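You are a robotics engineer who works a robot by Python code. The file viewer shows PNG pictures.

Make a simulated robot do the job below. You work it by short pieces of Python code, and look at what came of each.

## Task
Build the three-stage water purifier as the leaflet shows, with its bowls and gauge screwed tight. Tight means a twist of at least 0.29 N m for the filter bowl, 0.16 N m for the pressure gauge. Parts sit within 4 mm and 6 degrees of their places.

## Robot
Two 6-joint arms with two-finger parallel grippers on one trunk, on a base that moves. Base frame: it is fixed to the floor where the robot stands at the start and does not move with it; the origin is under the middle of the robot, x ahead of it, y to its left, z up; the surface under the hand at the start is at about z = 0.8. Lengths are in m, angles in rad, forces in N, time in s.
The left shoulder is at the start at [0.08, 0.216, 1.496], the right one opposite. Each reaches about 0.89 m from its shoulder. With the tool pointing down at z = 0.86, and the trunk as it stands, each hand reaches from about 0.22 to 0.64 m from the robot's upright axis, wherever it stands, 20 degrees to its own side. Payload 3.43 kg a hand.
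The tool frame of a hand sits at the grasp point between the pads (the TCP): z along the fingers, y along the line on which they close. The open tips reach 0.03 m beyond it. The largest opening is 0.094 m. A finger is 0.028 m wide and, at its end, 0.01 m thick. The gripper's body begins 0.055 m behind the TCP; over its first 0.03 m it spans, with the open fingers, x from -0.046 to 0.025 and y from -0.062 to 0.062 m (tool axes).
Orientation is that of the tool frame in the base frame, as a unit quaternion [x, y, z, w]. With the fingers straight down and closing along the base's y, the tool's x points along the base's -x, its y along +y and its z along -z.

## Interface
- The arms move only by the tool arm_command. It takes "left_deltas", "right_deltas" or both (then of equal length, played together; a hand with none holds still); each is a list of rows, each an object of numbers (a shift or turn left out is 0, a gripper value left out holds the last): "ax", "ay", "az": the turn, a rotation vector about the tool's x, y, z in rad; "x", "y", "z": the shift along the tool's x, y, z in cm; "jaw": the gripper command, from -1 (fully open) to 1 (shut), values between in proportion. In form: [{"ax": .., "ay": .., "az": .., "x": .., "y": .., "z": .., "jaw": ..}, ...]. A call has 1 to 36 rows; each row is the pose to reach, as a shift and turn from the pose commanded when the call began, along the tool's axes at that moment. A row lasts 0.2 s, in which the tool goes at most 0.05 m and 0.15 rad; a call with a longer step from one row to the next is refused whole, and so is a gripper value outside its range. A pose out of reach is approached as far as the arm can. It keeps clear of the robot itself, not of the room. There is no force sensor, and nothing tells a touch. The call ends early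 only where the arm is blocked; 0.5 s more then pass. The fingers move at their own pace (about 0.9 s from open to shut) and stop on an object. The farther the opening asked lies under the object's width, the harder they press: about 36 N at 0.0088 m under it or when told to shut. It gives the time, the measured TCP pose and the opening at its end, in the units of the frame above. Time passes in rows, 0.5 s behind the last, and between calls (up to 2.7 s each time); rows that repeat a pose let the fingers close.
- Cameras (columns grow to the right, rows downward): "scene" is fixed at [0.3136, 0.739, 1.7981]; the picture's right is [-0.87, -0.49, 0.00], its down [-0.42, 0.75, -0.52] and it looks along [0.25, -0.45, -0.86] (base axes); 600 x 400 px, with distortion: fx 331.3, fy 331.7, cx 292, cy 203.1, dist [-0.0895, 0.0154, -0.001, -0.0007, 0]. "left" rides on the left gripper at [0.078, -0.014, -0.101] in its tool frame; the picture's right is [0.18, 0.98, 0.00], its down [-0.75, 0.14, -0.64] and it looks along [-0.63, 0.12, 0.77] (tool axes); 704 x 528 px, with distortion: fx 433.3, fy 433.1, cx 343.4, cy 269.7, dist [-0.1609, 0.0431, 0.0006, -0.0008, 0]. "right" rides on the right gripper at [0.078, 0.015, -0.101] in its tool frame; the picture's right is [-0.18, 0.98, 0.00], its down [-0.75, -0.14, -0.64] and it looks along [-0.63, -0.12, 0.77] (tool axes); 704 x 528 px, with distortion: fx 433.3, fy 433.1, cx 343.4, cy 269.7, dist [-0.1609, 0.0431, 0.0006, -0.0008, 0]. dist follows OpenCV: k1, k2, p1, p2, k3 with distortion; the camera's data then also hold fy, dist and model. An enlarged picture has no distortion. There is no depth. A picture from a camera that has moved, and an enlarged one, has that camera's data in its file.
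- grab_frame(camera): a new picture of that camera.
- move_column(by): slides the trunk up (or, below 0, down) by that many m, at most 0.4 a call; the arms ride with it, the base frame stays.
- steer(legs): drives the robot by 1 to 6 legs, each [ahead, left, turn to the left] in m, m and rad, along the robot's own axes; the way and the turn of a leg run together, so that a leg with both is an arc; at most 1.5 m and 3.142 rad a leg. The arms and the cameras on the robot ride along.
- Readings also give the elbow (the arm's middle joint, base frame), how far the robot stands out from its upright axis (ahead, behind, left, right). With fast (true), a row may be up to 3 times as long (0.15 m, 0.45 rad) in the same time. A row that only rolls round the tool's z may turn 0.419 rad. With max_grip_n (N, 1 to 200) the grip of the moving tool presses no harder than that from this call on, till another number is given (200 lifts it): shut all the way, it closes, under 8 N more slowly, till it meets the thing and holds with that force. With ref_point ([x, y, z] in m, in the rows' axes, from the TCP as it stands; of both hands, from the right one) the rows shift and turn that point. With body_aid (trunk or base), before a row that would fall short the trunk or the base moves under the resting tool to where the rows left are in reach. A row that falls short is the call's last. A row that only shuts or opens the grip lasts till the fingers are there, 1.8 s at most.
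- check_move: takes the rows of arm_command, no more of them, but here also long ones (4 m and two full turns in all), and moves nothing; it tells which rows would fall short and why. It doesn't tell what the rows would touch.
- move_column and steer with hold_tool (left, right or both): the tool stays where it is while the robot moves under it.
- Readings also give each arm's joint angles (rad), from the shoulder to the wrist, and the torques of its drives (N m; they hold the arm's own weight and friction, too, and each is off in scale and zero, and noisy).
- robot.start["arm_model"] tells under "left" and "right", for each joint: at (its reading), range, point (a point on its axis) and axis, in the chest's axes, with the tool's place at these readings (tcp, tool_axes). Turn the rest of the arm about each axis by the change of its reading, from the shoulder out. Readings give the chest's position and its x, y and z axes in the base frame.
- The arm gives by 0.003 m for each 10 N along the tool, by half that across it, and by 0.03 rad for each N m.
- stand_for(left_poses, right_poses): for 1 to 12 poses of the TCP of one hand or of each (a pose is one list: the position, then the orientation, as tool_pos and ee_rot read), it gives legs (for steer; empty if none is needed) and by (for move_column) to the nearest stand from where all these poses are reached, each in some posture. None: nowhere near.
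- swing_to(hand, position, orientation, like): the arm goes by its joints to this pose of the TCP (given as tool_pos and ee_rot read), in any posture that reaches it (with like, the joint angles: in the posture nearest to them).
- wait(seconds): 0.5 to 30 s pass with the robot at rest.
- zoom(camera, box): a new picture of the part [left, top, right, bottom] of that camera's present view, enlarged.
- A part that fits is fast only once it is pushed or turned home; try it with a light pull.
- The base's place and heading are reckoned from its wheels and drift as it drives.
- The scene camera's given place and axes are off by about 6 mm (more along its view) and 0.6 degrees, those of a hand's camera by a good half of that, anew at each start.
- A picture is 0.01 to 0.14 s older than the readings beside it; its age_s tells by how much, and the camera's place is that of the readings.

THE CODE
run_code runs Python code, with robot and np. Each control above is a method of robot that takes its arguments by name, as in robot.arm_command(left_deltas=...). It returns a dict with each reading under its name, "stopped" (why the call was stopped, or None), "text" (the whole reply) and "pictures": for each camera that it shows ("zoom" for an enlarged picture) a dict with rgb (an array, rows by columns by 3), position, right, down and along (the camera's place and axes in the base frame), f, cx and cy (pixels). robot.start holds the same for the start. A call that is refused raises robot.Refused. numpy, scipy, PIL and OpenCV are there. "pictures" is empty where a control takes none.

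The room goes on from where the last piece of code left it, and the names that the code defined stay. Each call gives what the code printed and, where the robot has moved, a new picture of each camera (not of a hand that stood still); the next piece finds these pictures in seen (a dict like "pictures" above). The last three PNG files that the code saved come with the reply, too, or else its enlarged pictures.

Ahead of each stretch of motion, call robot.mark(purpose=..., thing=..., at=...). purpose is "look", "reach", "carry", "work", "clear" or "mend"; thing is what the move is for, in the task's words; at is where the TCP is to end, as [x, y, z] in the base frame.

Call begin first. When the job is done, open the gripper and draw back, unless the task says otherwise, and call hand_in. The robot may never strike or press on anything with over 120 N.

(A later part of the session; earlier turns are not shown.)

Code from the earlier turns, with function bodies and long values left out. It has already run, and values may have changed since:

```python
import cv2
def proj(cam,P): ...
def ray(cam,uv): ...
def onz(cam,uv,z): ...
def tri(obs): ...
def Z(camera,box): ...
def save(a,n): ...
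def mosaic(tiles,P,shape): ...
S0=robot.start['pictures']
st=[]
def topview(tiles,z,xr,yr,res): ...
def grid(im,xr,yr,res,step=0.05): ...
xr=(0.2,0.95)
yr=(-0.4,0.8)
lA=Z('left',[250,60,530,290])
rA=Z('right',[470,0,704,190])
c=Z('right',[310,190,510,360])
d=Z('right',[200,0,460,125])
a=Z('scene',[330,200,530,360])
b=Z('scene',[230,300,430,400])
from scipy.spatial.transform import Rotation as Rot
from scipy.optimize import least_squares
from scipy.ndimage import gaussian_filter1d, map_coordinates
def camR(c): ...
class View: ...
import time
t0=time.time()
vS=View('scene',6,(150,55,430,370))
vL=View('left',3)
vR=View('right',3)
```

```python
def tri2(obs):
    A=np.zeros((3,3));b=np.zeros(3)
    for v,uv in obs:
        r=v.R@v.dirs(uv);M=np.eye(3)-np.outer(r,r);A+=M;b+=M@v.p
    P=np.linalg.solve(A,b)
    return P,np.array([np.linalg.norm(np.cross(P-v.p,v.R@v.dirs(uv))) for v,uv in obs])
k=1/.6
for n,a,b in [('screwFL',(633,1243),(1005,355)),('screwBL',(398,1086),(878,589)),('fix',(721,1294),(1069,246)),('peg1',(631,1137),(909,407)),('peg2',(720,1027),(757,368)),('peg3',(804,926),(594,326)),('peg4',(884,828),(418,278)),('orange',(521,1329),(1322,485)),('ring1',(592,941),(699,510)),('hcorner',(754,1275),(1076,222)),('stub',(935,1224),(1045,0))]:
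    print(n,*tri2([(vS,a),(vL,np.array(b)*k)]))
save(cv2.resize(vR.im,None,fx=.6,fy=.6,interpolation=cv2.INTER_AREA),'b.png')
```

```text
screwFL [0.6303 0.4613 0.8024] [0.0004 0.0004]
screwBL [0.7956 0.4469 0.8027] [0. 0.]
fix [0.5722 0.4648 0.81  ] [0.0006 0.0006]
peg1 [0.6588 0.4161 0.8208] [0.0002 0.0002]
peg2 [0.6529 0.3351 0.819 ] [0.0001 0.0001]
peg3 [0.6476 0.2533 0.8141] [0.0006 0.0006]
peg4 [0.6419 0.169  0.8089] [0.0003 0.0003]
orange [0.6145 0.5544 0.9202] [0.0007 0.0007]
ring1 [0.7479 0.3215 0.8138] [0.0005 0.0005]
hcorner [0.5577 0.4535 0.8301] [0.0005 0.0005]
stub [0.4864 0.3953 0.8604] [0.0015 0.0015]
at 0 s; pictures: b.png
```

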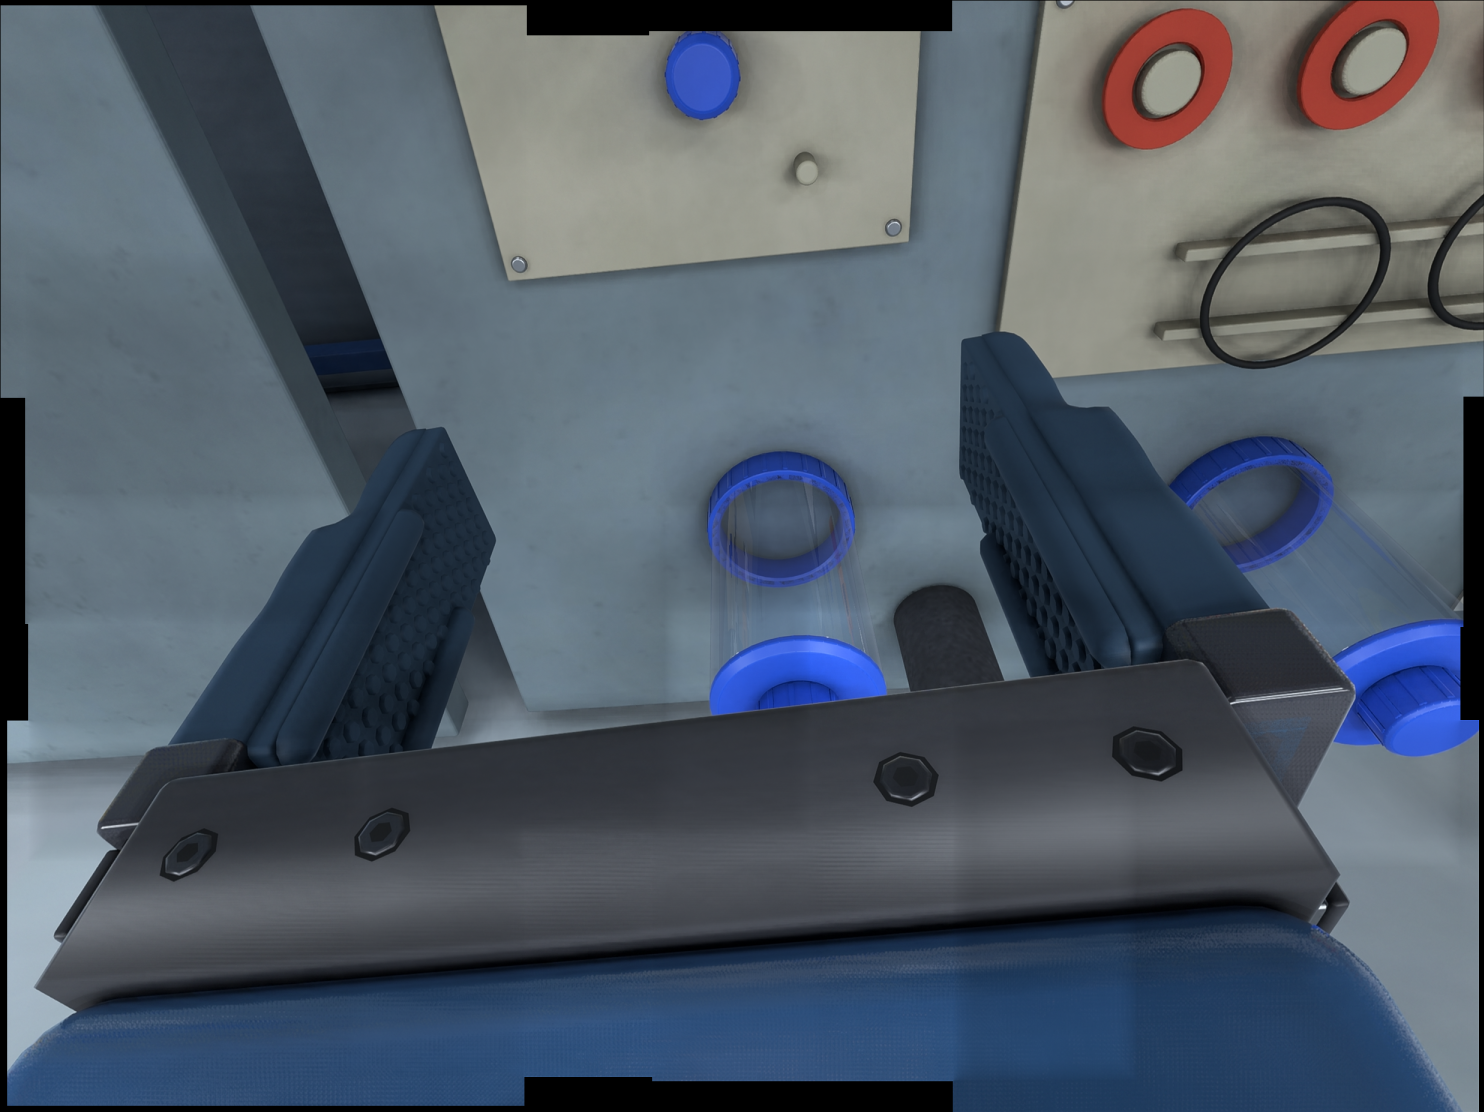

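```python
FN={'red':lambda c:(c[...,0]-c[...,1])/(c.sum(-1)+30)*300,
    'blue':lambda c:(c[...,2]-c[...,1])/(c.sum(-1)+30)*300,
    'lum':lambda c:c.mean(-1),
    'yel':lambda c:(c[...,0]-c[...,2])/(c.sum(-1)+30)*300}
def edges(v,c,z,r,fn='lum',sign=1,win=0.004,arc=None,n=120,thr=0.0004,iters=3,fixr=False,minq=0.3):
    """sign=+1: inside is higher in fn; 0: any.  arc=(centre deg, half-width deg) in base xy"""
    c=np.array(c[:2],float); rng=np.random.default_rng(0)
    th=np.linspace(0,2*np.pi,n,endpoint=False) if arc is None else np.radians(arc[0]+np.linspace(-arc[1],arc[1],n))
    e=np.stack([np.cos(th),np.sin(th)],1); r0=r
    px=np.linalg.norm(np.r_[c,z]-v.p)/v.f
    for it in range(iters):
        w=max(win/(1,2.5,4,4)[it],3*px); st=px/3
        ds=np.arange(-w-4*px,w+4*px,st)
        P=np.concatenate([c+e[:,None]*(r+ds)[None,:,None],np.full((n,len(ds),1),z)],-1)
        uv=v.proj(P); col=v.samp(uv)
        okm=(col.sum(-1)>0).all(1)
        if fn=='rgb': g=np.linalg.norm(gaussian_filter1d(col,3,axis=1,order=1),axis=-1)
        else:
            g=-gaussian_filter1d((FN[fn] if isinstance(fn,str) else fn)(col),3,axis=1,order=1); g=g*sign if sign else abs(g)
        g[:,abs(ds)>w]=0
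        i=g.argmax(1).clip(1,len(ds)-2); a=np.arange(n); gm=g[a,i]
        den=g[a,i-1]-2*gm+g[a,i+1]; off=np.where(abs(den)>1e-9,0.5*(g[a,i-1]-g[a,i+1])/np.where(abs(den)>1e-9,den,1),0).clip(-1,1)
        d=ds[i]+off*st
        ok=okm&(abs(d)<w-st)
        if ok.sum()<8: return None
        ok&=gm>minq*np.percentile(gm[ok],75)
        Q=(c+e*(r+d)[:,None])[ok]
        if len(Q)<8: return None
        t=max(thr,0.8*px);best=None
        for k in range(300):
            s=Q[rng.choice(len(Q),3,replace=False)]
            try: sol=np.linalg.solve(np.c_[2*s,np.ones(3)],(s**2).sum(1))
            except: continue
            cc=sol[:2];rr=np.sqrt(max(sol[2]+cc@cc,0))
            if abs(rr-r0)>(0.0007 if fixr else win) or np.linalg.norm(cc-c)>2*w: continue
            inl=abs(np.linalg.norm(Q-cc,axis=1)-rr)<t
            if best is None or inl.sum()>best[0].sum(): best=(inl,cc,rr)
        if best is None: return None
        inl,cc,rr=best
        for k in range(2):
            s=least_squares(lambda p:np.r_[np.linalg.norm(Q[inl]-p[:2],axis=1)-p[2],(p[2]-r0)*(100 if fixr else 0)],np.r_[cc,rr]).x
            cc,rr=s[:2],s[2];res=np.linalg.norm(Q-cc,axis=1)-rr;inl=abs(res)<t
            if inl.sum()<6: return None
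        c,r=cc,rr
    uv=v.proj(np.c_[Q[inl],np.full(inl.sum(),z)])
    return dict(c=c,r=r,z=z,n=int(inl.sum()),rms=res[inl].std(),uv=uv,v=v)
def crop(E,size=300,pad=1.35):
    E=E if isinstance(E,list) else [E]
    v=E[0]['v'];uv=np.vstack([e['uv'] for e in E]);th=np.linspace(0,6.283,40)
    al=np.vstack([v.proj(np.c_[e['c'][0]+e['r']*np.cos(th),e['c'][1]+e['r']*np.sin(th),np.full(40,e['z'])]) for e in E])
    m=(al.max(0)+al.min(0))/2;h=(al.max(0)-al.min(0)).max()/2*pad;s=size/(2*h)
    M=np.array([[s,0,-(m[0]-h)*s],[0,s,-(m[1]-h)*s]]);im=cv2.warpAffine(v.im,M,(size,size),flags=cv2.INTER_CUBIC)
    for p in uv[::2]: cv2.circle(im,tuple(np.round((p-m+h)*s).astype(int).tolist()),1,(0,255,0),-1)
    return im
def sheet(ims,cols=5):
    h=max(i.shape[0] for i in ims);w=max(i.shape[1] for i in ims)
    out=np.zeros((h*((len(ims)+cols-1)//cols),w*min(cols,len(ims)),3),np.uint8)
    for k,i in enumerate(ims): out[k//cols*h:k//cols*h+i.shape[0],k%cols*w:k%cols*w+i.shape[1]]=i
    return out
OBS=[];ims=[]
def add(v,obj,feat,uv,z,r,**kw):
    c=v.onz(np.array(uv,float),z); e=edges(v,c,z,r,**kw)
    if e is None: print(v.name,obj,feat,'none');return
    e.update(obj=obj,feat=feat);OBS.append(e);ims.append(crop(e,250));print(v.name,obj,feat,e['c'],'r %.4f n %d rms %.5f'%(e['r'],e['n'],e['rms']));return e
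k=1/.6
for i,uv in enumerate([(632,1141),(721,1031),(804,929),(883,831),(957,739),(1028,650)]): add(vS,'w%d'%i,'wout',uv,0.814,0.025,fn='red')
for i,uv in enumerate([(907,402),(756,363),(594,320),(420,274),(232,224),(28,170)]): add(vL,'w%d'%i,'wout',np.array(uv)*k,0.814,0.025,fn='red')
for i,uv in [(5,(1168,79)),(4,(1368,58))]: add(vR,'w%d'%i,'wout',np.array(uv)*k,0.814,0.025,fn='red')
for v,i,uv in [(vS,0,(592,941)),(vS,1,(740,799)),(vL,0,np.array((699,510))*k),(vL,1,np.array((476,441))*k),(vL,2,np.array((260,407))*k),(vR,2,np.array((1295,282))*k)]:
    add(v,'o%d'%i,'oout',uv,0.811,0.041,sign=-1,win=0.005); add(v,'o%d'%i,'oin',uv,0.811,0.037,sign=1,win=0.005)
save(sheet(ims,7),'a.png')
```

```text
scene w0 wout [0.66   0.4153] r 0.0257 n 114 rms 0.00023
scene w1 wout [0.6531 0.3347] r 0.0257 n 112 rms 0.00022
scene w2 wout [0.646  0.2546] r 0.0254 n 70 rms 0.00017
scene w3 wout [0.6396 0.1739] r 0.0259 n 69 rms 0.00022
scene w4 wout [0.6317 0.0944] r 0.0250 n 57 rms 0.00019
scene w5 wout [0.6247 0.0143] r 0.0250 n 53 rms 0.00025
left w0 wout [0.6603 0.4168] r 0.0260 n 93 rms 0.00021
left w1 wout [0.6531 0.335 ] r 0.0260 n 115 rms 0.00020
left w2 wout [0.6462 0.2533] r 0.0259 n 120 rms 0.00019
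left w3 wout [0.639  0.1717] r 0.0260 n 90 rms 0.00021
left w4 wout [0.6317 0.0902] r 0.0263 n 85 rms 0.00021
left w5 wout [0.624  0.0085] r 0.0271 n 57 rms 0.00019
right w5 wout [0.6232 0.0175] r 0.0260 n 111 rms 0.00021
right w4 wout [0.6301 0.0991] r 0.0265 n 79 rms 0.00019
scene o0 oout [0.75   0.3201] r 0.0427 n 120 rms 0.00018
scene o0 oin [0.7499 0.3201] r 0.0384 n 119 rms 0.00013
scene o1 oout [0.7274 0.1939] r 0.0429 n 82 rms 0.00014
scene o1 oin [0.7277 0.1942] r 0.0383 n 88 rms 0.00013
left o0 oout [0.7518 0.3219] r 0.0435 n 120 rms 0.00019
left o0 oin [0.7515 0.3219] r 0.0390 n 120 rms 0.00016
left o1 oout [0.7289 0.1933] r 0.0436 n 68 rms 0.00007
left o1 oin [0.7289 0.194 ] r 0.0388 n 68 rms 0.00009
left o2 oout [0.7315 0.086 ] r 0.0437 n 72 rms 0.00009
left o2 oin [0.7307 0.0854] r 0.0385 n 71 rms 0.00010
right o2 oout [0.7293 0.0971] r 0.0434 n 120 rms 0.00019
right o2 oin [0.7292 0.0969] r 0.0389 n 116 rms 0.00021
at 0 s; pictures: a.png
```

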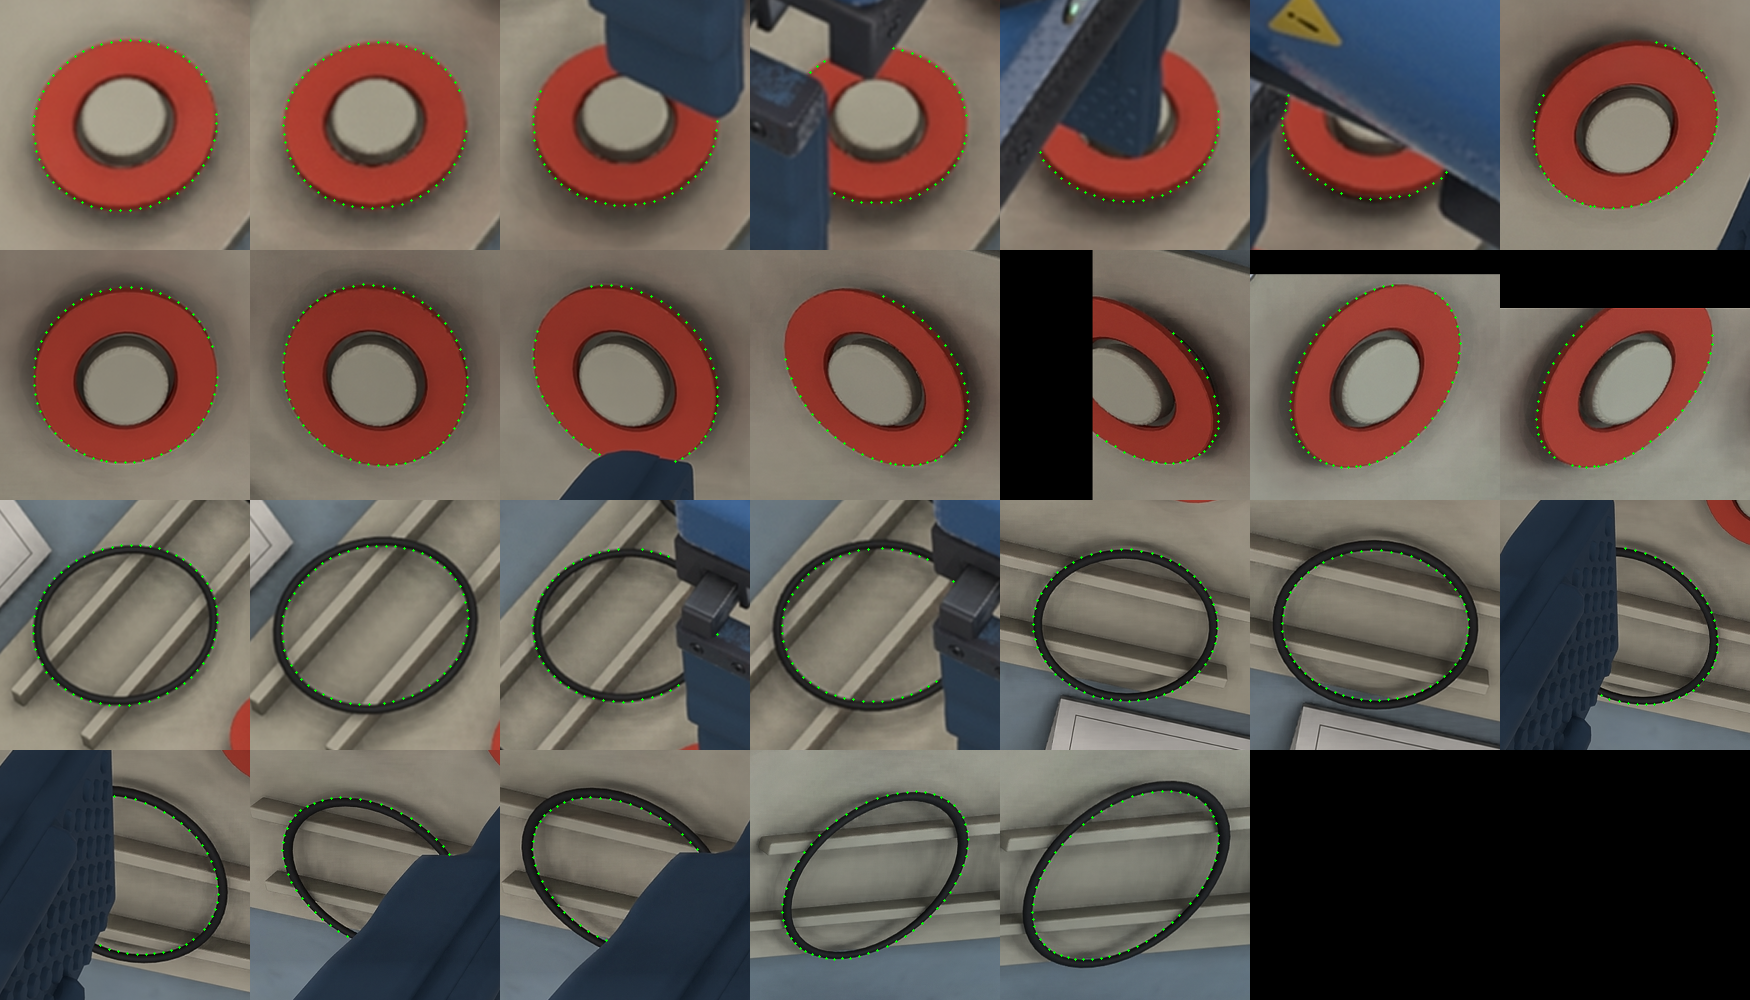

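```python
import scipy.sparse as sp
PAR={}
def par(n,v,s=1.0,force=False):
    if n not in PAR or force: PAR[n]=[float(v),float(v),float(s)]
def val(n): return PAR[n][0]
def xy(o): return np.array([val(o+'.x'),val(o+'.y')])
VIEWS=[]
def reg(v,stance=0,st=0.0009,sr=0.002):
    v.id='v%d'%len(VIEWS);VIEWS.append(v);v.stance=stance
    for i in range(6):
        par('%s.m%d'%(v.name,i),0,((0.004,0.004,0.007,0.007,0.007,0.007) if v.name=='scene' else (0.002,0.002,0.0035,0.004,0.004,0.004))[i])
        if v.name!='scene': par('%s.e%d'%(v.id,i),0,st if i<3 else sr)
    for i in range(3): par('st%d.%d'%(stance,i),0,1e-6 if stance==0 else (0.02,0.02,0.02)[i])
    setpose(v)
def vnames(v):
    n=['%s.m%d'%(v.name,i) for i in range(6)]
    if v.name!='scene': n+=['%s.e%d'%(v.id,i) for i in range(6)]+['st%d.%d'%(v.stance,i) for i in range(3)]
    return n
def rv(w): return cv2.Rodrigues(np.asarray(w,float))[0]
PIV=np.array([0.5,0.25,0])
def vpose(v,x):
    p=v.p0+v.R0@x[:3];R=v.R0@rv(x[3:6])
    if v.name!='scene':
        p=p+x[6:9];R=rv(x[9:12])@R
        Rz=rv([0,0,x[14]]);p=PIV+Rz@(p-PIV)+[x[12],x[13],0];R=Rz@R
    return p,R
def setpose(v): v.p,v.R=vpose(v,np.array([val(n) for n in vnames(v)]))
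FEAT={}  # feat -> (kind, param names)
def feat(n,kind,*names): FEAT[n]=(kind,names)
def res1(kind,p,D,c,a):
    if kind=='pt':
        P=p+D*((a[0]-p[2])/D[:,2])[:,None];return (P[:,:2]-c).ravel()
    if kind=='circ':
        P=p+D*((a[0]-p[2])/D[:,2])[:,None];return np.linalg.norm(P[:,:2]-c,axis=1)-a[1]
    if kind=='cyl':
        t0=(a[0]-p[2])/D[:,2];t1=(a[1]-p[2])/D[:,2];t=((c-p[:2])*D[:,:2]).sum(1)/(D[:,:2]**2).sum(1)
        t=np.clip(t,np.minimum(t0,t1),np.maximum(t0,t1));return np.linalg.norm(p[:2]+D[:,:2]*t[:,None]-c,axis=1)-a[2]
    if kind=='tor':
        P=p+D*((a[0]-p[2])/D[:,2])[:,None];e=P[:,:2]-c;d=np.linalg.norm(e,axis=1);e=e/d[:,None]
        T=np.c_[-e[:,1],e[:,0],0*d];N=np.cross(T,D);N/=np.linalg.norm(N,axis=1)[:,None]
        return abs((d-a[1])*(N[:,:2]*e).sum(1))-a[2]
def onames(o):
    return vnames(o['v'])+[o['obj']+'.x',o['obj']+'.y']+list(FEAT[o['feat']][1])
def ores(o,x):
    v=o['v'];nv=6 if v.name=='scene' else 15
    p,R=vpose(v,x[:nv]);return res1(FEAT[o['feat']][0],p,o['d']@R.T,x[nv:nv+2],x[nv+2:])/o['sig']
def solve(obs=None,free=None,iters=6,verbose=False):
    obs=OBS if obs is None else obs
    for o in obs:
        par(o['obj']+'.x',o['c'][0]);par(o['obj']+'.y',o['c'][1])
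        if 'd' not in o:
            uv=np.atleast_2d(o['uv']);uv=uv[np.unique(np.linspace(0,len(uv)-1,24).round().astype(int))];o['d']=o['v'].dirs(uv)
            o.setdefault('sig',0.0002+0.0003*np.linalg.norm(np.r_[o['c'],o['z']]-o['v'].p))
    names=sorted({n for o in obs for n in onames(o) if (free is None or free(n)) and PAR[n][2]>1e-5});ix={n:i for i,n in enumerate(names)}
    for it in range(iters):
        H=np.diag([1/PAR[n][2]**2 for n in names]);g=np.array([(PAR[n][0]-PAR[n][1])/PAR[n][2]**2 for n in names])
        for o in obs:
            ns=onames(o);x=np.array([val(n) for n in ns]);r=ores(o,x);o['res']=r*o['sig']
            js=[j for j,n in enumerate(ns) if n in ix]
            if not js: continue
            J=np.stack([(ores(o,x+1e-6*np.eye(len(x))[j])-r)/1e-6 for j in js],1)
            w=1/np.maximum(1,abs(r)/1.5);I=np.array([ix[ns[j]] for j in js])
            np.add.at(H,np.ix_(I,I),J.T@(J*w[:,None]));np.add.at(g,I,J.T@(w*r))
        dx=-np.linalg.solve(H,g)
        for n,d in zip(names,dx): PAR[n][0]+=d
        if abs(dx).max()<2e-6: break
    sd=np.sqrt(np.diag(np.linalg.inv(H)));SD.update(zip(names,sd))
    for v in VIEWS: setpose(v)
    bad=[(o['v'].id,o['obj'],o['feat'],round(float(np.sqrt((o['res']**2).mean())*1e3),2)) for o in obs if np.sqrt((o['res']**2).mean())>1.3*o['sig']]
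    print('solved',len(names),'rms mm %.3f'%(1e3*np.sqrt(np.mean(np.concatenate([o['res'] for o in obs])**2))),'bad',bad)
SD={}
def show(*pre):
    print('  '.join('%s=%.4f(%.1f)'%(n,val(n),1e3*SD.get(n,0)) for n in PAR if n.startswith(pre)))
for v in (vS,vL,vR): reg(v)
par('w.z0',0.810,0.01);par('w.z1',0.814,0.01);par('w.r',0.025);feat('wout','cyl','w.z0','w.z1','w.r')
par('o.z',0.811,0.01);par('o.R',0.041);par('o.r',0.002);feat('oout','tor','o.z','o.R','o.r');feat('oin','tor','o.z','o.R','o.r')
par('scr.z',0.804,0.003);feat('scr','pt','scr.z');par('fix.z',0.812,0.01);feat('fix','pt','fix.z')
def addpt(v,obj,ft,uv):
    z=val(FEAT[ft][1][0]);OBS.append(dict(v=v,obj=obj,feat=ft,uv=np.array([uv],float),c=v.onz(np.array(uv,float),z)[:2],z=z,sig=0.0006))
for v,o,uv in [(vS,'sFL',(633.5,1242.5)),(vS,'sBL',(398,1085.5)),(vS,'tBR',(1186.5,359)),(vS,'tFR',(1577,538.5)),(vL,'sFL',(1005*k,355.5*k)),(vL,'sBL',(878*k,589.5*k)),(vR,'tBR',(519*k,264.5*k)),(vR,'tBL',(893.5*k,228*k))]: addpt(v,o,'scr',uv)
addpt(vS,'fBL','fix',(721,1294));addpt(vL,'fBL','fix',(1069.5*k,246.5*k));addpt(vS,'fFL','fix',(985,1469.5))
solve();show('w','o','s','t','f','left','right')
```

```text
solved 70 rms mm 0.092 bad []
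scene.m0=-0.0011(2.6)  scene.m1=-0.0022(2.6)  scene.m2=-0.0007(4.5)  scene.m3=-0.0008(2.1)  scene.m4=0.0027(2.1)  scene.m5=-0.0011(2.6)  st0.0=0.0000(0.0)  st0.1=0.0000(0.0)  st0.2=0.0000(0.0)  left.m0=0.0010(1.6)  left.m1=-0.0005(1.5)  left.m2=0.0012(2.1)  left.m3=0.0003(2.3)  left.m4=-0.0019(2.4)  left.m5=-0.0002(2.4)  right.m0=-0.0007(1.8)  right.m1=-0.0005(1.6)  right.m2=0.0018(2.2)  right.m3=-0.0021(2.7)  right.m4=0.0011(2.7)  right.m5=-0.0021(2.7)  w.z0=0.8166(2.0)  w.z1=0.8198(2.0)  w.r=0.0251(0.1)  o.z=0.8182(2.0)  o.R=0.0403(0.2)  o.r=0.0019(0.0)  scr.z=0.8046(2.1)  fix.z=0.8122(2.3)  w0.x=0.6576(2.2)  w0.y=0.4148(2.1)  w1.x=0.6507(2.1)  w1.y=0.3344(1.8)  w2.x=0.6438(2.0)  w2.y=0.2541(1.7)  w3.x=0.6368(2.0)  w3.y=0.1739(1.6)  w4.x=0.6299(2.0)  w4.y=0.0936(1.6)  w5.x=0.6229(2.0)  w5.y=0.0135(1.6)  o0.x=0.7457(2.2)  o0.y=0.3212(1.9)  o1.x=0.7235(2.2)  o1.y=0.1959(1.7)  o2.x=0.7257(2.2)  o2.y=0.0904(1.7)  sFL.x=0.6290(2.2)  sFL.y=0.4598(2.2)  sBL.x=0.7936(2.5)  sBL.y=0.4455(2.3)  tBR.x=0.6495(2.4)  tBR.y=-0.2840(2.5)  tFR.x=0.3544(2.4)  tFR.y=-0.2584(2.6)  tBL.x=0.6658(2.2)  tBL.y=-0.0993(2.0)  fBL.x=0.5713(2.2)  fBL.y=0.4635(2.2)  fFL.x=0.4087(2.3)  fFL.y=0.4775(2.3)
at 0 s; pictures: none, as the robot has not moved
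```

```python
def sil_pts(v,c,z0,z1,r,n=160):
    th=np.linspace(0,2*np.pi,180,endpoint=False);C=np.c_[c[0]+r*np.cos(th),c[1]+r*np.sin(th)]
    uv=np.vstack([v.proj(np.c_[C,np.full(180,z)]) for z in (z0,z1)]).astype(np.float32)
    h=cv2.convexHull(uv)[:,0].astype(float);h=np.vstack([h,h[:1]]);s=np.r_[0,np.cumsum(np.linalg.norm(np.diff(h,axis=0),axis=1))]
    f=lambda t:np.c_[np.interp(t%s[-1],s,h[:,0]),np.interp(t%s[-1],s,h[:,1])]
    t=np.linspace(0,s[-1],n,endpoint=False);P=f(t);T=f(t+2)-f(t-2);N=np.c_[T[:,1],-T[:,0]];N/=np.linalg.norm(N,axis=1)[:,None]
    if ((P-P.mean(0))*N).sum()<0:N=-N
    return P,N
def drawcyl(im,v,c,z0,z1,r,col=(0,255,0),M=None):
    th=np.linspace(0,2*np.pi,36,endpoint=False);C=np.c_[c[0]+r*np.cos(th),c[1]+r*np.sin(th)]
    for z in (z0,z1):
        for p in v.proj(np.c_[C,np.full(len(C),z)]):
            if M is not None:p=M@np.r_[p,1]
            cv2.circle(im,(int(round(p[0])),int(round(p[1]))),1,col,-1)
def vcrop(v,P,half,size=400,cyl=()):
    m=v.proj(P);h=half*v.f/((np.asarray(P)-v.p)@v.R[:,2]);s=size/2/h
    M=np.array([[s,0,-(m[0]-h)*s],[0,s,-(m[1]-h)*s]]);im=cv2.warpAffine(v.im,M,(size,size),flags=cv2.INTER_CUBIC)
    for cy in cyl: drawcyl(im,v,*cy,M=M)
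    return im
def height(v,uvb,zb,uvt):
    b=v.onz(np.array(uvb,float),zb);zs=np.arange(zb,zb+0.3,0.0002);d=np.linalg.norm(v.proj(np.c_[np.tile(b[:2],(len(zs),1)),zs])-uvt,axis=1);return b,zs[d.argmin()],d.min()
ims=[]
tow=lambda v,c:np.degrees(np.arctan2(v.p[1]-c[1],v.p[0]-c[0]))
par('boss.z',0.845,0.02);par('boss.r',0.038);feat('bosstop','circ','boss.z','boss.r');par('h.z',0.833,0.02);feat('bossbot','circ','h.z','boss.r')
par('stub.z',0.861,0.02);par('stub.r',0.008);feat('stubtop','circ','stub.z','stub.r')
for i,(a,b) in enumerate([((934,1236),(935,1224)),((1048,1074),(1050,1061)),((1153,926),(1157,913))]):
    c=vS.onz(np.array(a,float),0.845);t=tow(vS,c)
    add(vS,'b%d'%i,'bosstop',a,0.845,0.038,sign=-1,arc=(t+180,85),win=0.004)
    add(vS,'b%d'%i,'bosstop',a,0.845,0.038,sign=1,arc=(t,60),win=0.003)
    add(vS,'b%d'%i,'bossbot',vS.proj(np.r_[c[:2],0.833]),0.833,0.038,sign=-1,arc=(t,80),win=0.004)
    add(vS,'b%d'%i,'stubtop',b,0.861,0.009,sign=1,arc=(t+180,90),win=0.003)
c=vS.onz(np.array((934,1236.)),0.845);t=tow(vL,c)
add(vL,'b0','bosstop',vL.proj(c),0.845,0.038,sign=-1,arc=(0,70),win=0.005)
save(sheet(ims,7),'a.png')
for n,b,zb,t in [('orange',(553,1408),0.801,(521,1329)),('white',(334,1262),0.801,(277,1171)),('black',(682,402),0.801,(667,262)),('bowlL',(727,1755),0.801,(698,1686)),('bowlM',(617,625),0.801,(583,420)),('tube3',(1349,472),0.804,(1390,315)),('tube2',(1305,528),0.804,(1345,373)),('cap',(1209,490),0.804,(1212,466))]:
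    print(n,*height(vS,b,zb,t))
```

```text
scene b0 bosstop [0.4839 0.3939] r 0.0373 n 120 rms 0.00007
scene b0 bosstop [0.4825 0.3966] r 0.0357 n 102 rms 0.00010
scene b0 bossbot [0.4844 0.3929] r 0.0376 n 120 rms 0.00004
scene b0 stubtop [0.4843 0.3927] r 0.0089 n 120 rms 0.00007
scene b1 bosstop [0.4745 0.2829] r 0.0372 n 120 rms 0.00011
scene b1 bosstop [0.4735 0.2861] r 0.0363 n 112 rms 0.00014
scene b1 bossbot [0.4748 0.2821] r 0.0375 n 120 rms 0.00005
scene b1 stubtop [0.4749 0.2818] r 0.0089 n 120 rms 0.00010
scene b2 bosstop [0.4651 0.1721] r 0.0371 n 120 rms 0.00011
scene b2 bosstop [0.4641 0.1756] r 0.0366 n 102 rms 0.00008
scene b2 bossbot [0.4653 0.1713] r 0.0375 n 120 rms 0.00007
scene b2 stubtop [0.4653 0.1708] r 0.0089 n 120 rms 0.00007
left b0 bosstop [0.4824 0.3937] r 0.0390 n 87 rms 0.00015
orange [0.617 0.554 0.801] 0.9171999999999872 5.646026499575326
white [0.7628 0.5451 0.801 ] 0.9183999999999871 2.482753974019891
black [ 0.9389 -0.0785  0.801 ] 0.9225999999999867 2.32370063579934
bowlL [0.453  0.6513 0.801 ] 0.974199999999981 2.9782760563701247
bowlM [0.8694 0.1095 0.801 ] 0.9809999999999802 4.097840939991637
tube3 [ 0.5088 -0.2406  0.804 ] 0.940399999999985 2.5086609557247446
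tube2 [ 0.515  -0.1798  0.804 ] 0.940999999999985 0.25411986291089145
cap [ 0.5846 -0.1795  0.804 ] 0.8263999999999976 1.636503365658765
at 0 s; pictures: a.png
```

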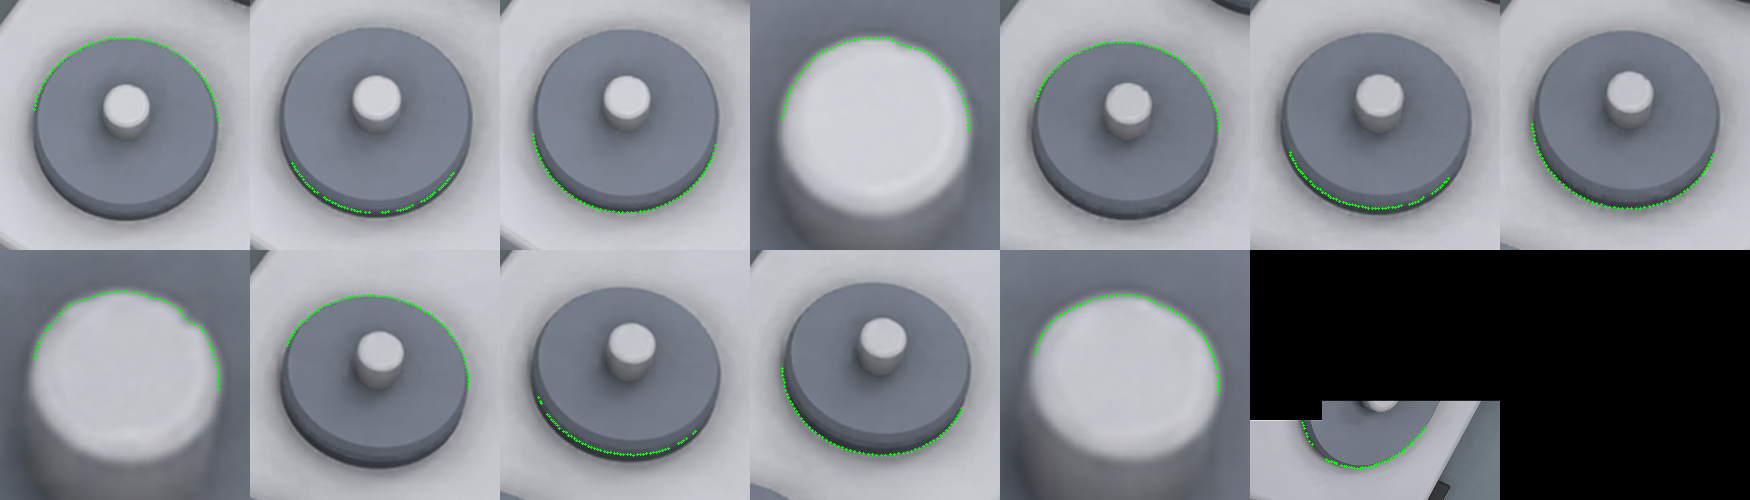

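```python
for i in range(3):
    r=robot.grab_frame(camera='left'); print({k:v for k,v in r.items() if k not in('pictures',)})
AM=robot.start['arm_model']
def fk(h,q,full=False):
    m=AM[h];R=np.eye(3);t=np.zeros(3);pts=[];axs=[]
    for i in range(7):
        a=np.array(m['axis'][i]);p=np.array(m['point'][i])
        pts.append(R@p+t);axs.append(R@a)
        if not a.any():continue
        Ri=rv(a/np.linalg.norm(a)*(q[i]-m['at'][i]));t=t+R@(p-Ri@p);R=R@Ri
    P=R@np.array(m['tcp'])+t;Rt=R@np.array(m['tool_axes']).T
    return (P,Rt,np.array(pts),np.array(axs)) if full else (P,Rt)
def ik(h,P,R,q0=None,it=60):
    m=AM[h];lo,hi=np.array(m['range']).T
    if q0 is None:
        yaw=np.arctan2(P[1]-0.205*R[1,2]-m['point'][0][1],P[0]-0.205*R[0,2]-0.08);s=1 if h=='left' else -1
        ty=np.arctan2(-R[0,1],R[1,1]);q7=(ty-yaw+np.pi)%(2*np.pi)-np.pi
        q0=[s*yaw,0.3,0,1.3,0,-1.4,q7]
    q=np.array(q0,float)
    for k in range(it):
        p,Rt,pts,axs=fk(h,q,True);e=np.r_[P-p,0.3*Rot.from_matrix(R@Rt.T).as_rotvec()]
        if np.linalg.norm(e)<1e-5:break
        J=np.vstack([np.cross(axs,p-pts).T,0.3*axs.T]);dq=J.T@np.linalg.solve(J@J.T+1e-5*np.eye(6),e);q=q+dq*min(1,0.3/abs(dq).max())
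    mg=np.minimum(q-lo,hi-q);mg[2]=9;mg[3]=min(q[3]-0.35,hi[3]-q[3])
    return q,np.linalg.norm(e),mg
R0=np.diag([-1.,1,-1])
def ori(yaw=0,tilt=0,roll=0):
    """degrees: fingers down, leaning 'tilt' toward heading 'yaw'; roll = extra turn about vertical before the lean"""
    return rv([0,0,np.radians(yaw)])@rv([0,-np.radians(tilt),0])@rv([0,0,np.radians(roll)])@R0
def feas(h,P,tilt,base,zc,yaw=None):
    P=np.array(P,float)-[base[0],base[1],zc];sy=0.2156 if h=='left' else -0.2156
    if yaw is None: yaw=np.degrees(np.arctan2(P[1]-sy,P[0]-0.08))
    q,e,mg=ik(h,P,ori(yaw,tilt));return e<1e-3 and mg.min()>0.03
b0,b1,b2=(0.484,0.393),(0.4748,0.282),(0.4653,0.171)
jobs=[('o0','left',[(0.746,0.321,0.843),b0+(0.90,)],[0]),('o1','left',[(0.7235,0.196,0.843),b1+(0.9,)],[0]),('o2','right',[(0.726,0.09,0.843),b2+(0.9,)],[0]),
('t0','right',[(0.52,-0.12,0.93),b0+(1.0,),b0+(0.97,)],[0]),('t2','right',[(0.509,-0.24,0.93),b2+(1.0,),(0.509,-0.24,1.0)],[0]),
('w0','left',[(0.658,0.415,0.843),b0+(1.025,)],[0]),('w2','left',[(0.644,0.254,0.843),b1+(1.025,)],[0]),('w5','right',[(0.623,0.013,0.843),b2+(1.025,)],[0]),
('white','left',[(0.763,0.545,0.91),b0+(1.11,)],None),('black','right',[(0.939,-0.078,0.91),b1+(1.11,)],None),('orange','left',[(0.616,0.555,0.91),b2+(1.11,)],None),
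('bowlL-b0','left',[(0.453,0.651,0.975),b0+(1.17,)],None),('bowlM-b1','right',[(0.869,0.11,0.975),b1+(1.17,)],None),('bowlM-b1L','left',[(0.869,0.11,0.975),b1+(1.17,)],None),('bowlR-b2','right',[(0.83,-0.18,0.975),b2+(1.17,)],None),
('screw0','left',[b0+(1.035,)],[0]),('screw2','right',[b2+(1.035,)],[0]),('gauge','right',[(0.41,-0.12,0.86),(0.418,0.078,0.92)],[0])]
zs=[1.28,1.34,1.40,1.45,1.50]
for base in [(0.06,0.15),(0.12,0.15)]:
    print('base',base)
    for n,h,Ps,ts in jobs:
        out=[]
        for t in (ts or [15,25,35,45]):
            out.append('%d:'%t+'/'.join(''.join('x' if feas(h,P,t,base,z) else '.' for z in zs) for P in Ps))
        print('  ',n,' '.join(out))
```

```text
{'stopped': None, 'text': 'taken', 'taken': ''}
{'stopped': None, 'text': 'taken', 'taken': ''}
{'stopped': None, 'text': 'taken', 'taken': ''}
base (0.06, 0.15)
   o0 0:xx.../..xxx
   o1 0:xx.../..xxx
   o2 0:xx.../..xxx
   t0 0:..xxx/..xxx/.xxxx
   t2 0:..xxx/....x/....x
   w0 0:xxxx./.....
   w2 0:xxxx./.....
   w5 0:xxxxx/....x
   white 15:xxx../..... 25:xxxx./...xx 35:xxxxx/...xx 45:xxxxx/...xx
   black 15:...../....x 25:...../...xx 35:...../..xxx 45:...../.xxxx
   orange 15:xxxxx/..... 25:xxxxx/...xx 35:xxxxx/..xxx 45:xxxxx/...xx
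   bowlL-b0 15:..xxx/..... 25:.xxxx/..... 35:xxxxx/....x 45:xxxxx/.....
   bowlM-b1 15:...../..... 25:x..../....x 35:xx.../...xx 45:xxx../..xxx
   bowlM-b1L 15:...../..... 25:...../..... 35:x..../....x 45:xx.../.....
   bowlR-b2 15:xx.../..... 25:xxxx./....x 35:xxxx./...xx 45:xxxxx/...xx
   screw0 0:.....
   screw2 0:....x
   gauge 0:.xxxx/..xxx
base (0.12, 0.15)
   o0 0:xxxx./..xxx
   o1 0:xxx../..xxx
   o2 0:xxxx./..xxx
   t0 0:...xx/..xxx/..xxx
   t2 0:...xx/....x/....x
   w0 0:.xxxx/.....
   w2 0:.xxxx/.....
   w5 0:.xxxx/....x
   white 15:xxxxx/..... 25:xxxxx/....x 35:xxxxx/....x 45:xxxxx/....x
   black 15:...../....x 25:x..../...xx 35:xx.../..xxx 45:xx.../.xxxx
   orange 15:xxxxx/..... 25:xxxxx/...xx 35:xxxxx/....x 45:xxxxx/....x
   bowlL-b0 15:..xxx/..... 25:.xxxx/..... 35:xxxxx/..... 45:xxxxx/.....
   bowlM-b1 15:xxx../..... 25:xxxx./....x 35:xxxxx/...xx 45:xxxxx/..xxx
   bowlM-b1L 15:x..../..... 25:xxx../..... 35:xxxx./..... 45:xxxx./.....
   bowlR-b2 15:xxxxx/..... 25:xxxxx/..... 35:xxxxx/....x 45:xxxxx/....x
   screw0 0:.....
   screw2 0:.....
   gauge 0:.xxxx/..xxx
at 0 s; pictures: none, as the robot has not moved
```

```python
sc=S0['scene']
zz=Z('scene',[330,200,530,360])
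for z in (0.15,0.2,0.25,0.3,0.35): print(z,onz(zz,(228,86),z),onz(zz,(151,178),z),onz(zz,(327,295),z),'front',onz(zz,(150,150),z),'col',onz(zz,(325,215),z))
for uv in [(815,1950),(1100,1470),(1450,910),(1702,505),(852,122),(330,615)]: print('table',vS.onz(np.array(uv,float),0.801))
a=Z('scene',[330,130,600,400]);save(a['rgb'],'a.png')
def best(h,P,tilt,base,zc,offs=(0,)):
    P=np.array(P,float)-[base[0],base[1],zc];sy=0.2156 if h=='left' else -0.2156
    y0=np.degrees(np.arctan2(P[1]-sy,P[0]-0.08));b=(-9,0)
    for o in offs:
        q,e,mg=ik(h,P,ori(y0+o,tilt),it=25)
        if e<1e-3: b=max(b,(round(float(mg.min()),2),o))
    return b
for base in [(0.10,0.10),(0.13,0.10),(0.13,0.18),(0.16,0.10),(0.16,0.18)]:
    print('base',base)
    for h in('left','right'):
        print('  ',h,'down1.025',[best(h,b+(1.025,),0,base,1.508)[0] for b in (b0,b1,b2)],'cart20',[best(h,b+(1.11,),22,base,1.508,(0,-30,30))for b in (b0,b1,b2)],'bowl30',[best(h,b+(1.17,),32,base,1.508,(0,-30,30,-45,45))for b in (b0,b1,b2)])
    print('   black',[best('right',(0.939,-0.078,0.91),35,base,z)[0] for z in zs],'bowlM',[best('right',(0.869,0.11,0.975),32,base,z)[0] for z in zs],'o1',[best('left',(0.7235,0.196,0.843),0,base,z)[0] for z in zs],'w0',[best('left',(0.658,0.415,0.843),0,base,z)[0] for z in zs])
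```

```text
0.15 [ 0.1376 -0.2445  0.15  ] [0.2131 0.0539 0.15  ] [-0.1946  0.1096  0.15  ] front [ 0.2394 -0.006   0.15  ] col [-0.1464 -0.0518  0.15  ]
0.2 [ 0.1429 -0.2147  0.2   ] [0.2161 0.0747 0.2   ] [-0.1792  0.1287  0.2   ] front [0.2417 0.0166 0.2   ] col [-0.1324 -0.0278  0.2   ]
0.25 [ 0.1482 -0.1848  0.25  ] [0.2192 0.0955 0.25  ] [-0.1638  0.1478  0.25  ] front [0.2439 0.0392 0.25  ] col [-0.1185 -0.0038  0.25  ]
0.3 [ 0.1536 -0.155   0.3   ] [0.2222 0.1162 0.3   ] [-0.1484  0.1669  0.3   ] front [0.2462 0.0618 0.3   ] col [-0.1045  0.0202  0.3   ]
0.35 [ 0.1589 -0.1252  0.35  ] [0.2253 0.137  0.35  ] [-0.1329  0.186   0.35  ] front [0.2484 0.0844 0.35  ] col [-0.0905  0.0442  0.35  ]
table [0.3761 0.7013 0.801 ]
table [0.3592 0.4467 0.801 ]
table [0.3242 0.0506 0.801 ]
table [ 0.2911 -0.3314  0.801 ]
table [ 0.9841 -0.3952  0.801 ]
table [1.0353 0.1927 0.801 ]
base (0.1, 0.1)
   left down1.025 [0.05, 0.05, 0.05] cart20 [(0.16, 0), (0.13, 30), (0.17, 0)] bowl30 [(0.04, 30), (-0.0, 30), (0.06, 30)]
   right down1.025 [0.45, 0.2, 0.09] cart20 [(0.42, 0), (0.27, 0), (0.2, 0)] bowl30 [(0.42, 0), (0.28, 0), (0.21, 0)]
   black [0.21, -9, -9, -9, -9] bowlM [0.66, 0.54, 0.33, -9, -9] o1 [0.19, 0.37, 0.41, -9, -9] w0 [0.05, 0.23, 0.41, 0.59, 0.33]
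base (0.13, 0.1)
   left down1.025 [0.05, 0.06, 0.05] cart20 [(0.12, 30), (0.08, 30), (0.13, 30)] bowl30 [(-0.02, 45), (-0.03, 45), (-0.01, 30)]
   right down1.025 [0.39, 0.17, 0.07] cart20 [(0.39, 0), (0.26, 0), (0.2, 0)] bowl30 [(0.39, 0), (0.27, 0), (0.17, 0)]
   black [0.55, 0.32, -9, -9, -9] bowlM [0.57, 0.72, 0.59, 0.39, -9] o1 [0.12, 0.3, 0.5, 0.36, -9] w0 [0.01, 0.19, 0.37, 0.54, 0.55]
base (0.13, 0.18)
   left down1.025 [0.05, 0.05, 0.05] cart20 [(0.09, 30), (0.13, 30), (0.2, 0)] bowl30 [(-0.03, 45), (-0.02, 45), (0.1, 30)]
   right down1.025 [0.22, 0.09, 0.05] cart20 [(0.29, 0), (0.21, 0), (0.19, 0)] bowl30 [(0.3, 0), (0.22, 0), (0.08, 30)]
   black [0.54, 0.32, -9, -9, -9] bowlM [0.51, 0.66, 0.74, 0.58, 0.32] o1 [0.18, 0.36, 0.46, 0.01, -9] w0 [-0.0, 0.17, 0.36, 0.52, 0.61]
base (0.16, 0.1)
   left down1.025 [0.06, 0.07, 0.06] cart20 [(0.05, 30), (0.02, -30), (0.08, 30)] bowl30 [(-0.04, 45), (-0.08, 45), (-0.03, 45)]
   right down1.025 [0.35, 0.15, 0.06] cart20 [(0.37, 0), (0.24, 0), (0.19, 0)] bowl30 [(0.37, 0), (0.25, 0), (0.12, 0)]
   black [0.76, 0.6, 0.33, -9, -9] bowlM [0.49, 0.64, 0.78, 0.62, 0.39] o1 [0.07, 0.24, 0.43, 0.59, 0.23] w0 [-0.03, 0.15, 0.34, 0.5, 0.68]
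base (0.16, 0.18)
   left down1.025 [0.07, 0.06, 0.05] cart20 [(0.03, 30), (0.07, -30), (0.17, 0)] bowl30 [(-0.07, 45), (-0.03, 45), (0.05, 30)]
   right down1.025 [0.19, 0.08, 0.05] cart20 [(0.27, 0), (0.2, 0), (0.14, 0)] bowl30 [(0.28, 0), (0.21, 0), (0.02, 30)]
   black [0.76, 0.6, 0.33, -9, -9] bowlM [0.44, 0.59, 0.76, 0.77, 0.57] o1 [0.12, 0.29, 0.49, 0.4, -9] w0 [-0.04, 0.14, 0.33, 0.49, 0.66]
at 0 s; pictures: a.png
```

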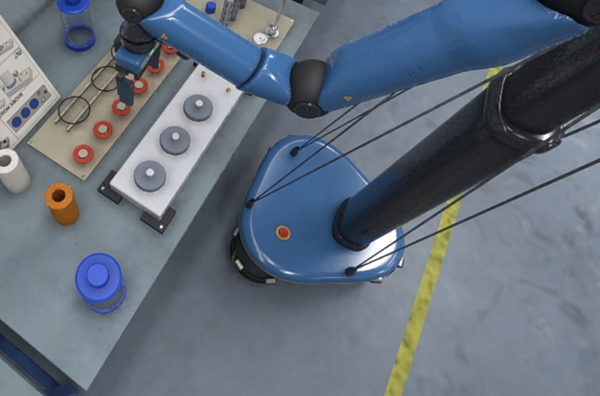

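```python
MN={}
for h,v,s in(('left',vL,1),('right',vR,-1)):
    Rt=np.array(AM[h]['tool_axes']).T
    print(h,(Rt.T@v.R0).T)
    MN[h]=[np.array([0.078,-0.0145*s,-0.101]),Rt.T@v.R0]
def toolpose(h,pic):
    R=camR(pic)@MN[h][1].T;return np.array(pic['position'])-R@MN[h][0],R
def camtool(h):
    x=np.array([val('%s.m%d'%(h,i)) for i in range(6)]);return MN[h][0]+MN[h][1]@x[:3],MN[h][1]@rv(x[3:])
def tproj(v,P):
    p,R=camtool(v.name);Q=(np.asarray(P,float)-p)@R
    return np.stack([Q[...,0]/Q[...,2]*v.f+v.cx,Q[...,1]/Q[...,2]*v.f+v.cy],-1)
def fingercrop(v,s,w=0.0942,size=700,half=0.028):
    P=np.array([0,s*w/2,0.02]);m=tproj(v,P);h=half*v.f/0.14;k=size/2/h
    M=np.array([[k,0,-(m[0]-h)*k],[0,k,-(m[1]-h)*k]]);im=cv2.warpAffine(v.im,M,(size,size),flags=cv2.INTER_CUBIC)
    im=(255*(im/255.)**0.55).astype(np.uint8)
    y=s*w/2
    for a,b in [((-.014,y,.03),(.014,y,.03)),((-.014,y,.03),(-.014,y,0)),((.014,y,.03),(.014,y,0)),((.014,y,.03),(.014,y+s*.01,.03))]:
        for t in np.linspace(0,1,15):
            p=M@np.r_[tproj(v,np.array(a)*(1-t)+np.array(b)*t),1];cv2.circle(im,(int(p[0]),int(p[1])),1,(255,255,0),-1)
    return im,M
FC={(v.name,s):fingercrop(v,s) for v in(vL,vR) for s in(-1,1)}
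save(sheet([f[0] for f in FC.values()],2),'a.png')
```

```text
left [[ 0.1842  0.9829 -0.0003]
 [-0.7538  0.1411 -0.6417]
 [-0.6307  0.1185  0.7669]]
right [[-0.1843  0.9829 -0.0005]
 [-0.754  -0.1417 -0.6414]
 [-0.6305 -0.1179  0.7672]]
at 0 s; pictures: a.png
```

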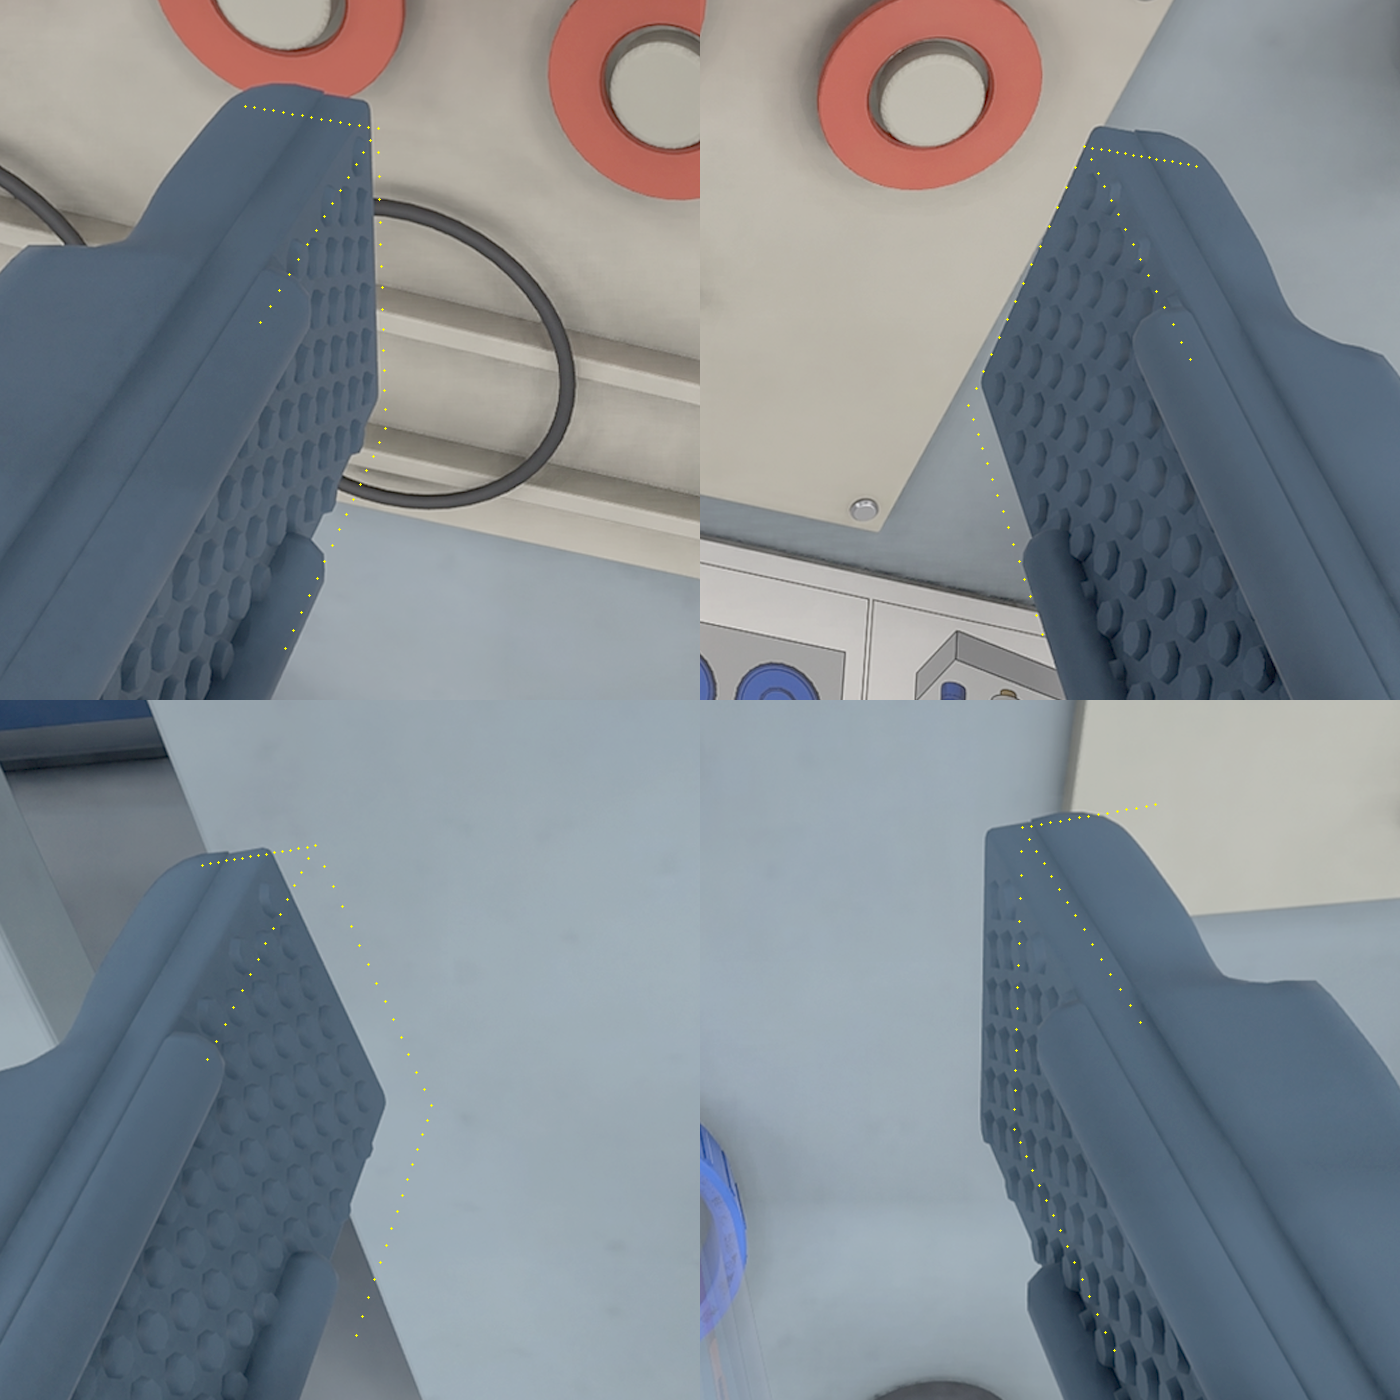

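```python
_on,_or=onames,ores
def onames(o):
    if o['feat']=='tool': return ['%s.m%d'%(o['v'].name,i) for i in range(6)]+o['pn']
    return _on(o)
def ores(o,x):
    if o['feat']=='tool':
        h=o['v'].name;p=MN[h][0]+MN[h][1]@x[:3];R=MN[h][1]@rv(x[3:6]);P=x[6:9]*o['sg']+o['off'];Q=(P-p)@R;d=o['d'][0]
        return (Q[:2]-d[:2]/d[2]*Q[2])/o['sig']
    return _or(o,x)
par('tip.a',0.0137,0.0004);par('tip.b',0.0004,0.0006);par('tip.c',0.030,0.0003)
par('bs.a',0.025,0.002);par('bs.b1',0.02,0.01);par('bs.b2',0.035,0.01);par('bs.c',-0.06,0.01)
def addtool(v,uv,pn,sg,off=(0,0,0),sig=0.00025):
    OBS.append(dict(v=v,obj='sFL',feat='tool',c=xy('sFL'),pn=pn,sg=np.array(sg,float),off=np.array(off,float),d=v.dirs(np.array([uv],float)),sig=sig))
for (h,s),(a,b) in {('left',-1):((369,100),(378,405)),('left',1):((395,126),(281,383)),('right',-1):((269,147),(387,402)),('right',1):((286,129),(281,415))}.items():
    Mi=cv2.invertAffineTransform(FC[h,s][1]);v=vL if h=='left' else vR
    for uv,sx in((a,1),(b,-1)): addtool(v,Mi@np.r_[uv,1],['tip.a','tip.b','tip.c'],(sx,s,1),(0,s*0.0471,0))
for v,L in((vL,[(246,725),(490,752),(1020,812),(1214,835)]),(vR,[(189,853),(382,833),(906,777),(1147,753)])):
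    for uv,(n,s) in zip(L,[('bs.b2',-1),('bs.b1',-1),('bs.b1',1),('bs.b2',1)]): addtool(v,np.array(uv)/0.6,['bs.a',n,'bs.c'],(1,s,1),sig=0.00012)
# bosses: keep the far top arc and the near foot arc
bo=[o for o in OBS if o['obj'] in('b0','b1','b2')]
for i in (1,5,9): OBS.remove(bo[i]) if False else None
OBS[:]=[o for o in OBS if not any(o is bo[i] for i in (0,1,4,5,8,9,12))]
PAR['h.z']=[0.833,0.833,0.003]
solve();show('tip','bs','left','right','scene','w.','o.','o0','o1','o2','b','h','stub')
print([np.round(o['res']*1e3,2) for o in OBS if o['feat']=='tool'])
```

```text
solved 87 rms mm 0.092 bad [('v2', 'sFL', 'tool', 0.47)]
scene.m0=-0.0029(2.1)  scene.m1=-0.0032(2.4)  scene.m2=0.0032(3.0)  scene.m3=-0.0013(2.0)  scene.m4=0.0029(1.8)  scene.m5=-0.0016(1.8)  left.m0=0.0009(0.2)  left.m1=0.0015(0.4)  left.m2=0.0028(1.2)  left.m3=0.0012(2.0)  left.m4=-0.0023(1.6)  left.m5=-0.0006(1.3)  right.m0=0.0026(0.3)  right.m1=-0.0007(0.4)  right.m2=0.0026(1.2)  right.m3=-0.0041(2.1)  right.m4=0.0017(1.8)  right.m5=-0.0025(1.3)  w.z0=0.8180(1.6)  w.z1=0.8212(1.6)  w.r=0.0249(0.1)  o.z=0.8195(1.6)  o.R=0.0401(0.1)  o.r=0.0019(0.0)  o0.x=0.7463(1.3)  o0.y=0.3218(1.0)  o1.x=0.7243(1.2)  o1.y=0.1971(0.8)  o2.x=0.7265(1.3)  o2.y=0.0920(0.8)  boss.z=0.8450(0.0)  boss.r=0.0374(0.2)  h.z=0.8330(3.0)  stub.z=0.8615(2.9)  stub.r=0.0089(0.1)  tip.a=0.0136(0.1)  tip.b=0.0003(0.4)  tip.c=0.0300(0.3)  bs.a=0.0239(0.6)  bs.b1=0.0216(0.3)  bs.b2=0.0393(0.5)  bs.c=-0.0630(0.9)  b0.x=0.4864(1.2)  b0.y=0.3926(1.8)  b1.x=0.4770(1.1)  b1.y=0.2821(2.0)  b2.x=0.4675(1.1)  b2.y=0.1716(2.2)
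[array([0.02, 0.2 ]), array([-0.02, -0.33]), array([0.02, 0.02]), array([-0.1 ,  0.01]), array([-0.06, -0.02]), array([ 0.06, -0.07]), array([ 0.02, -0.15]), array([0.08, 0.66]), array([0.  , 0.02]), array([0.  , 0.05]), array([-0.01,  0.03]), array([ 0.02, -0.06]), array([0.03, 0.05]), array([-0.04,  0.01]), array([-0.02,  0.02]), array([ 0.01, -0.11])]
at 0 s; pictures: none, as the robot has not moved
```

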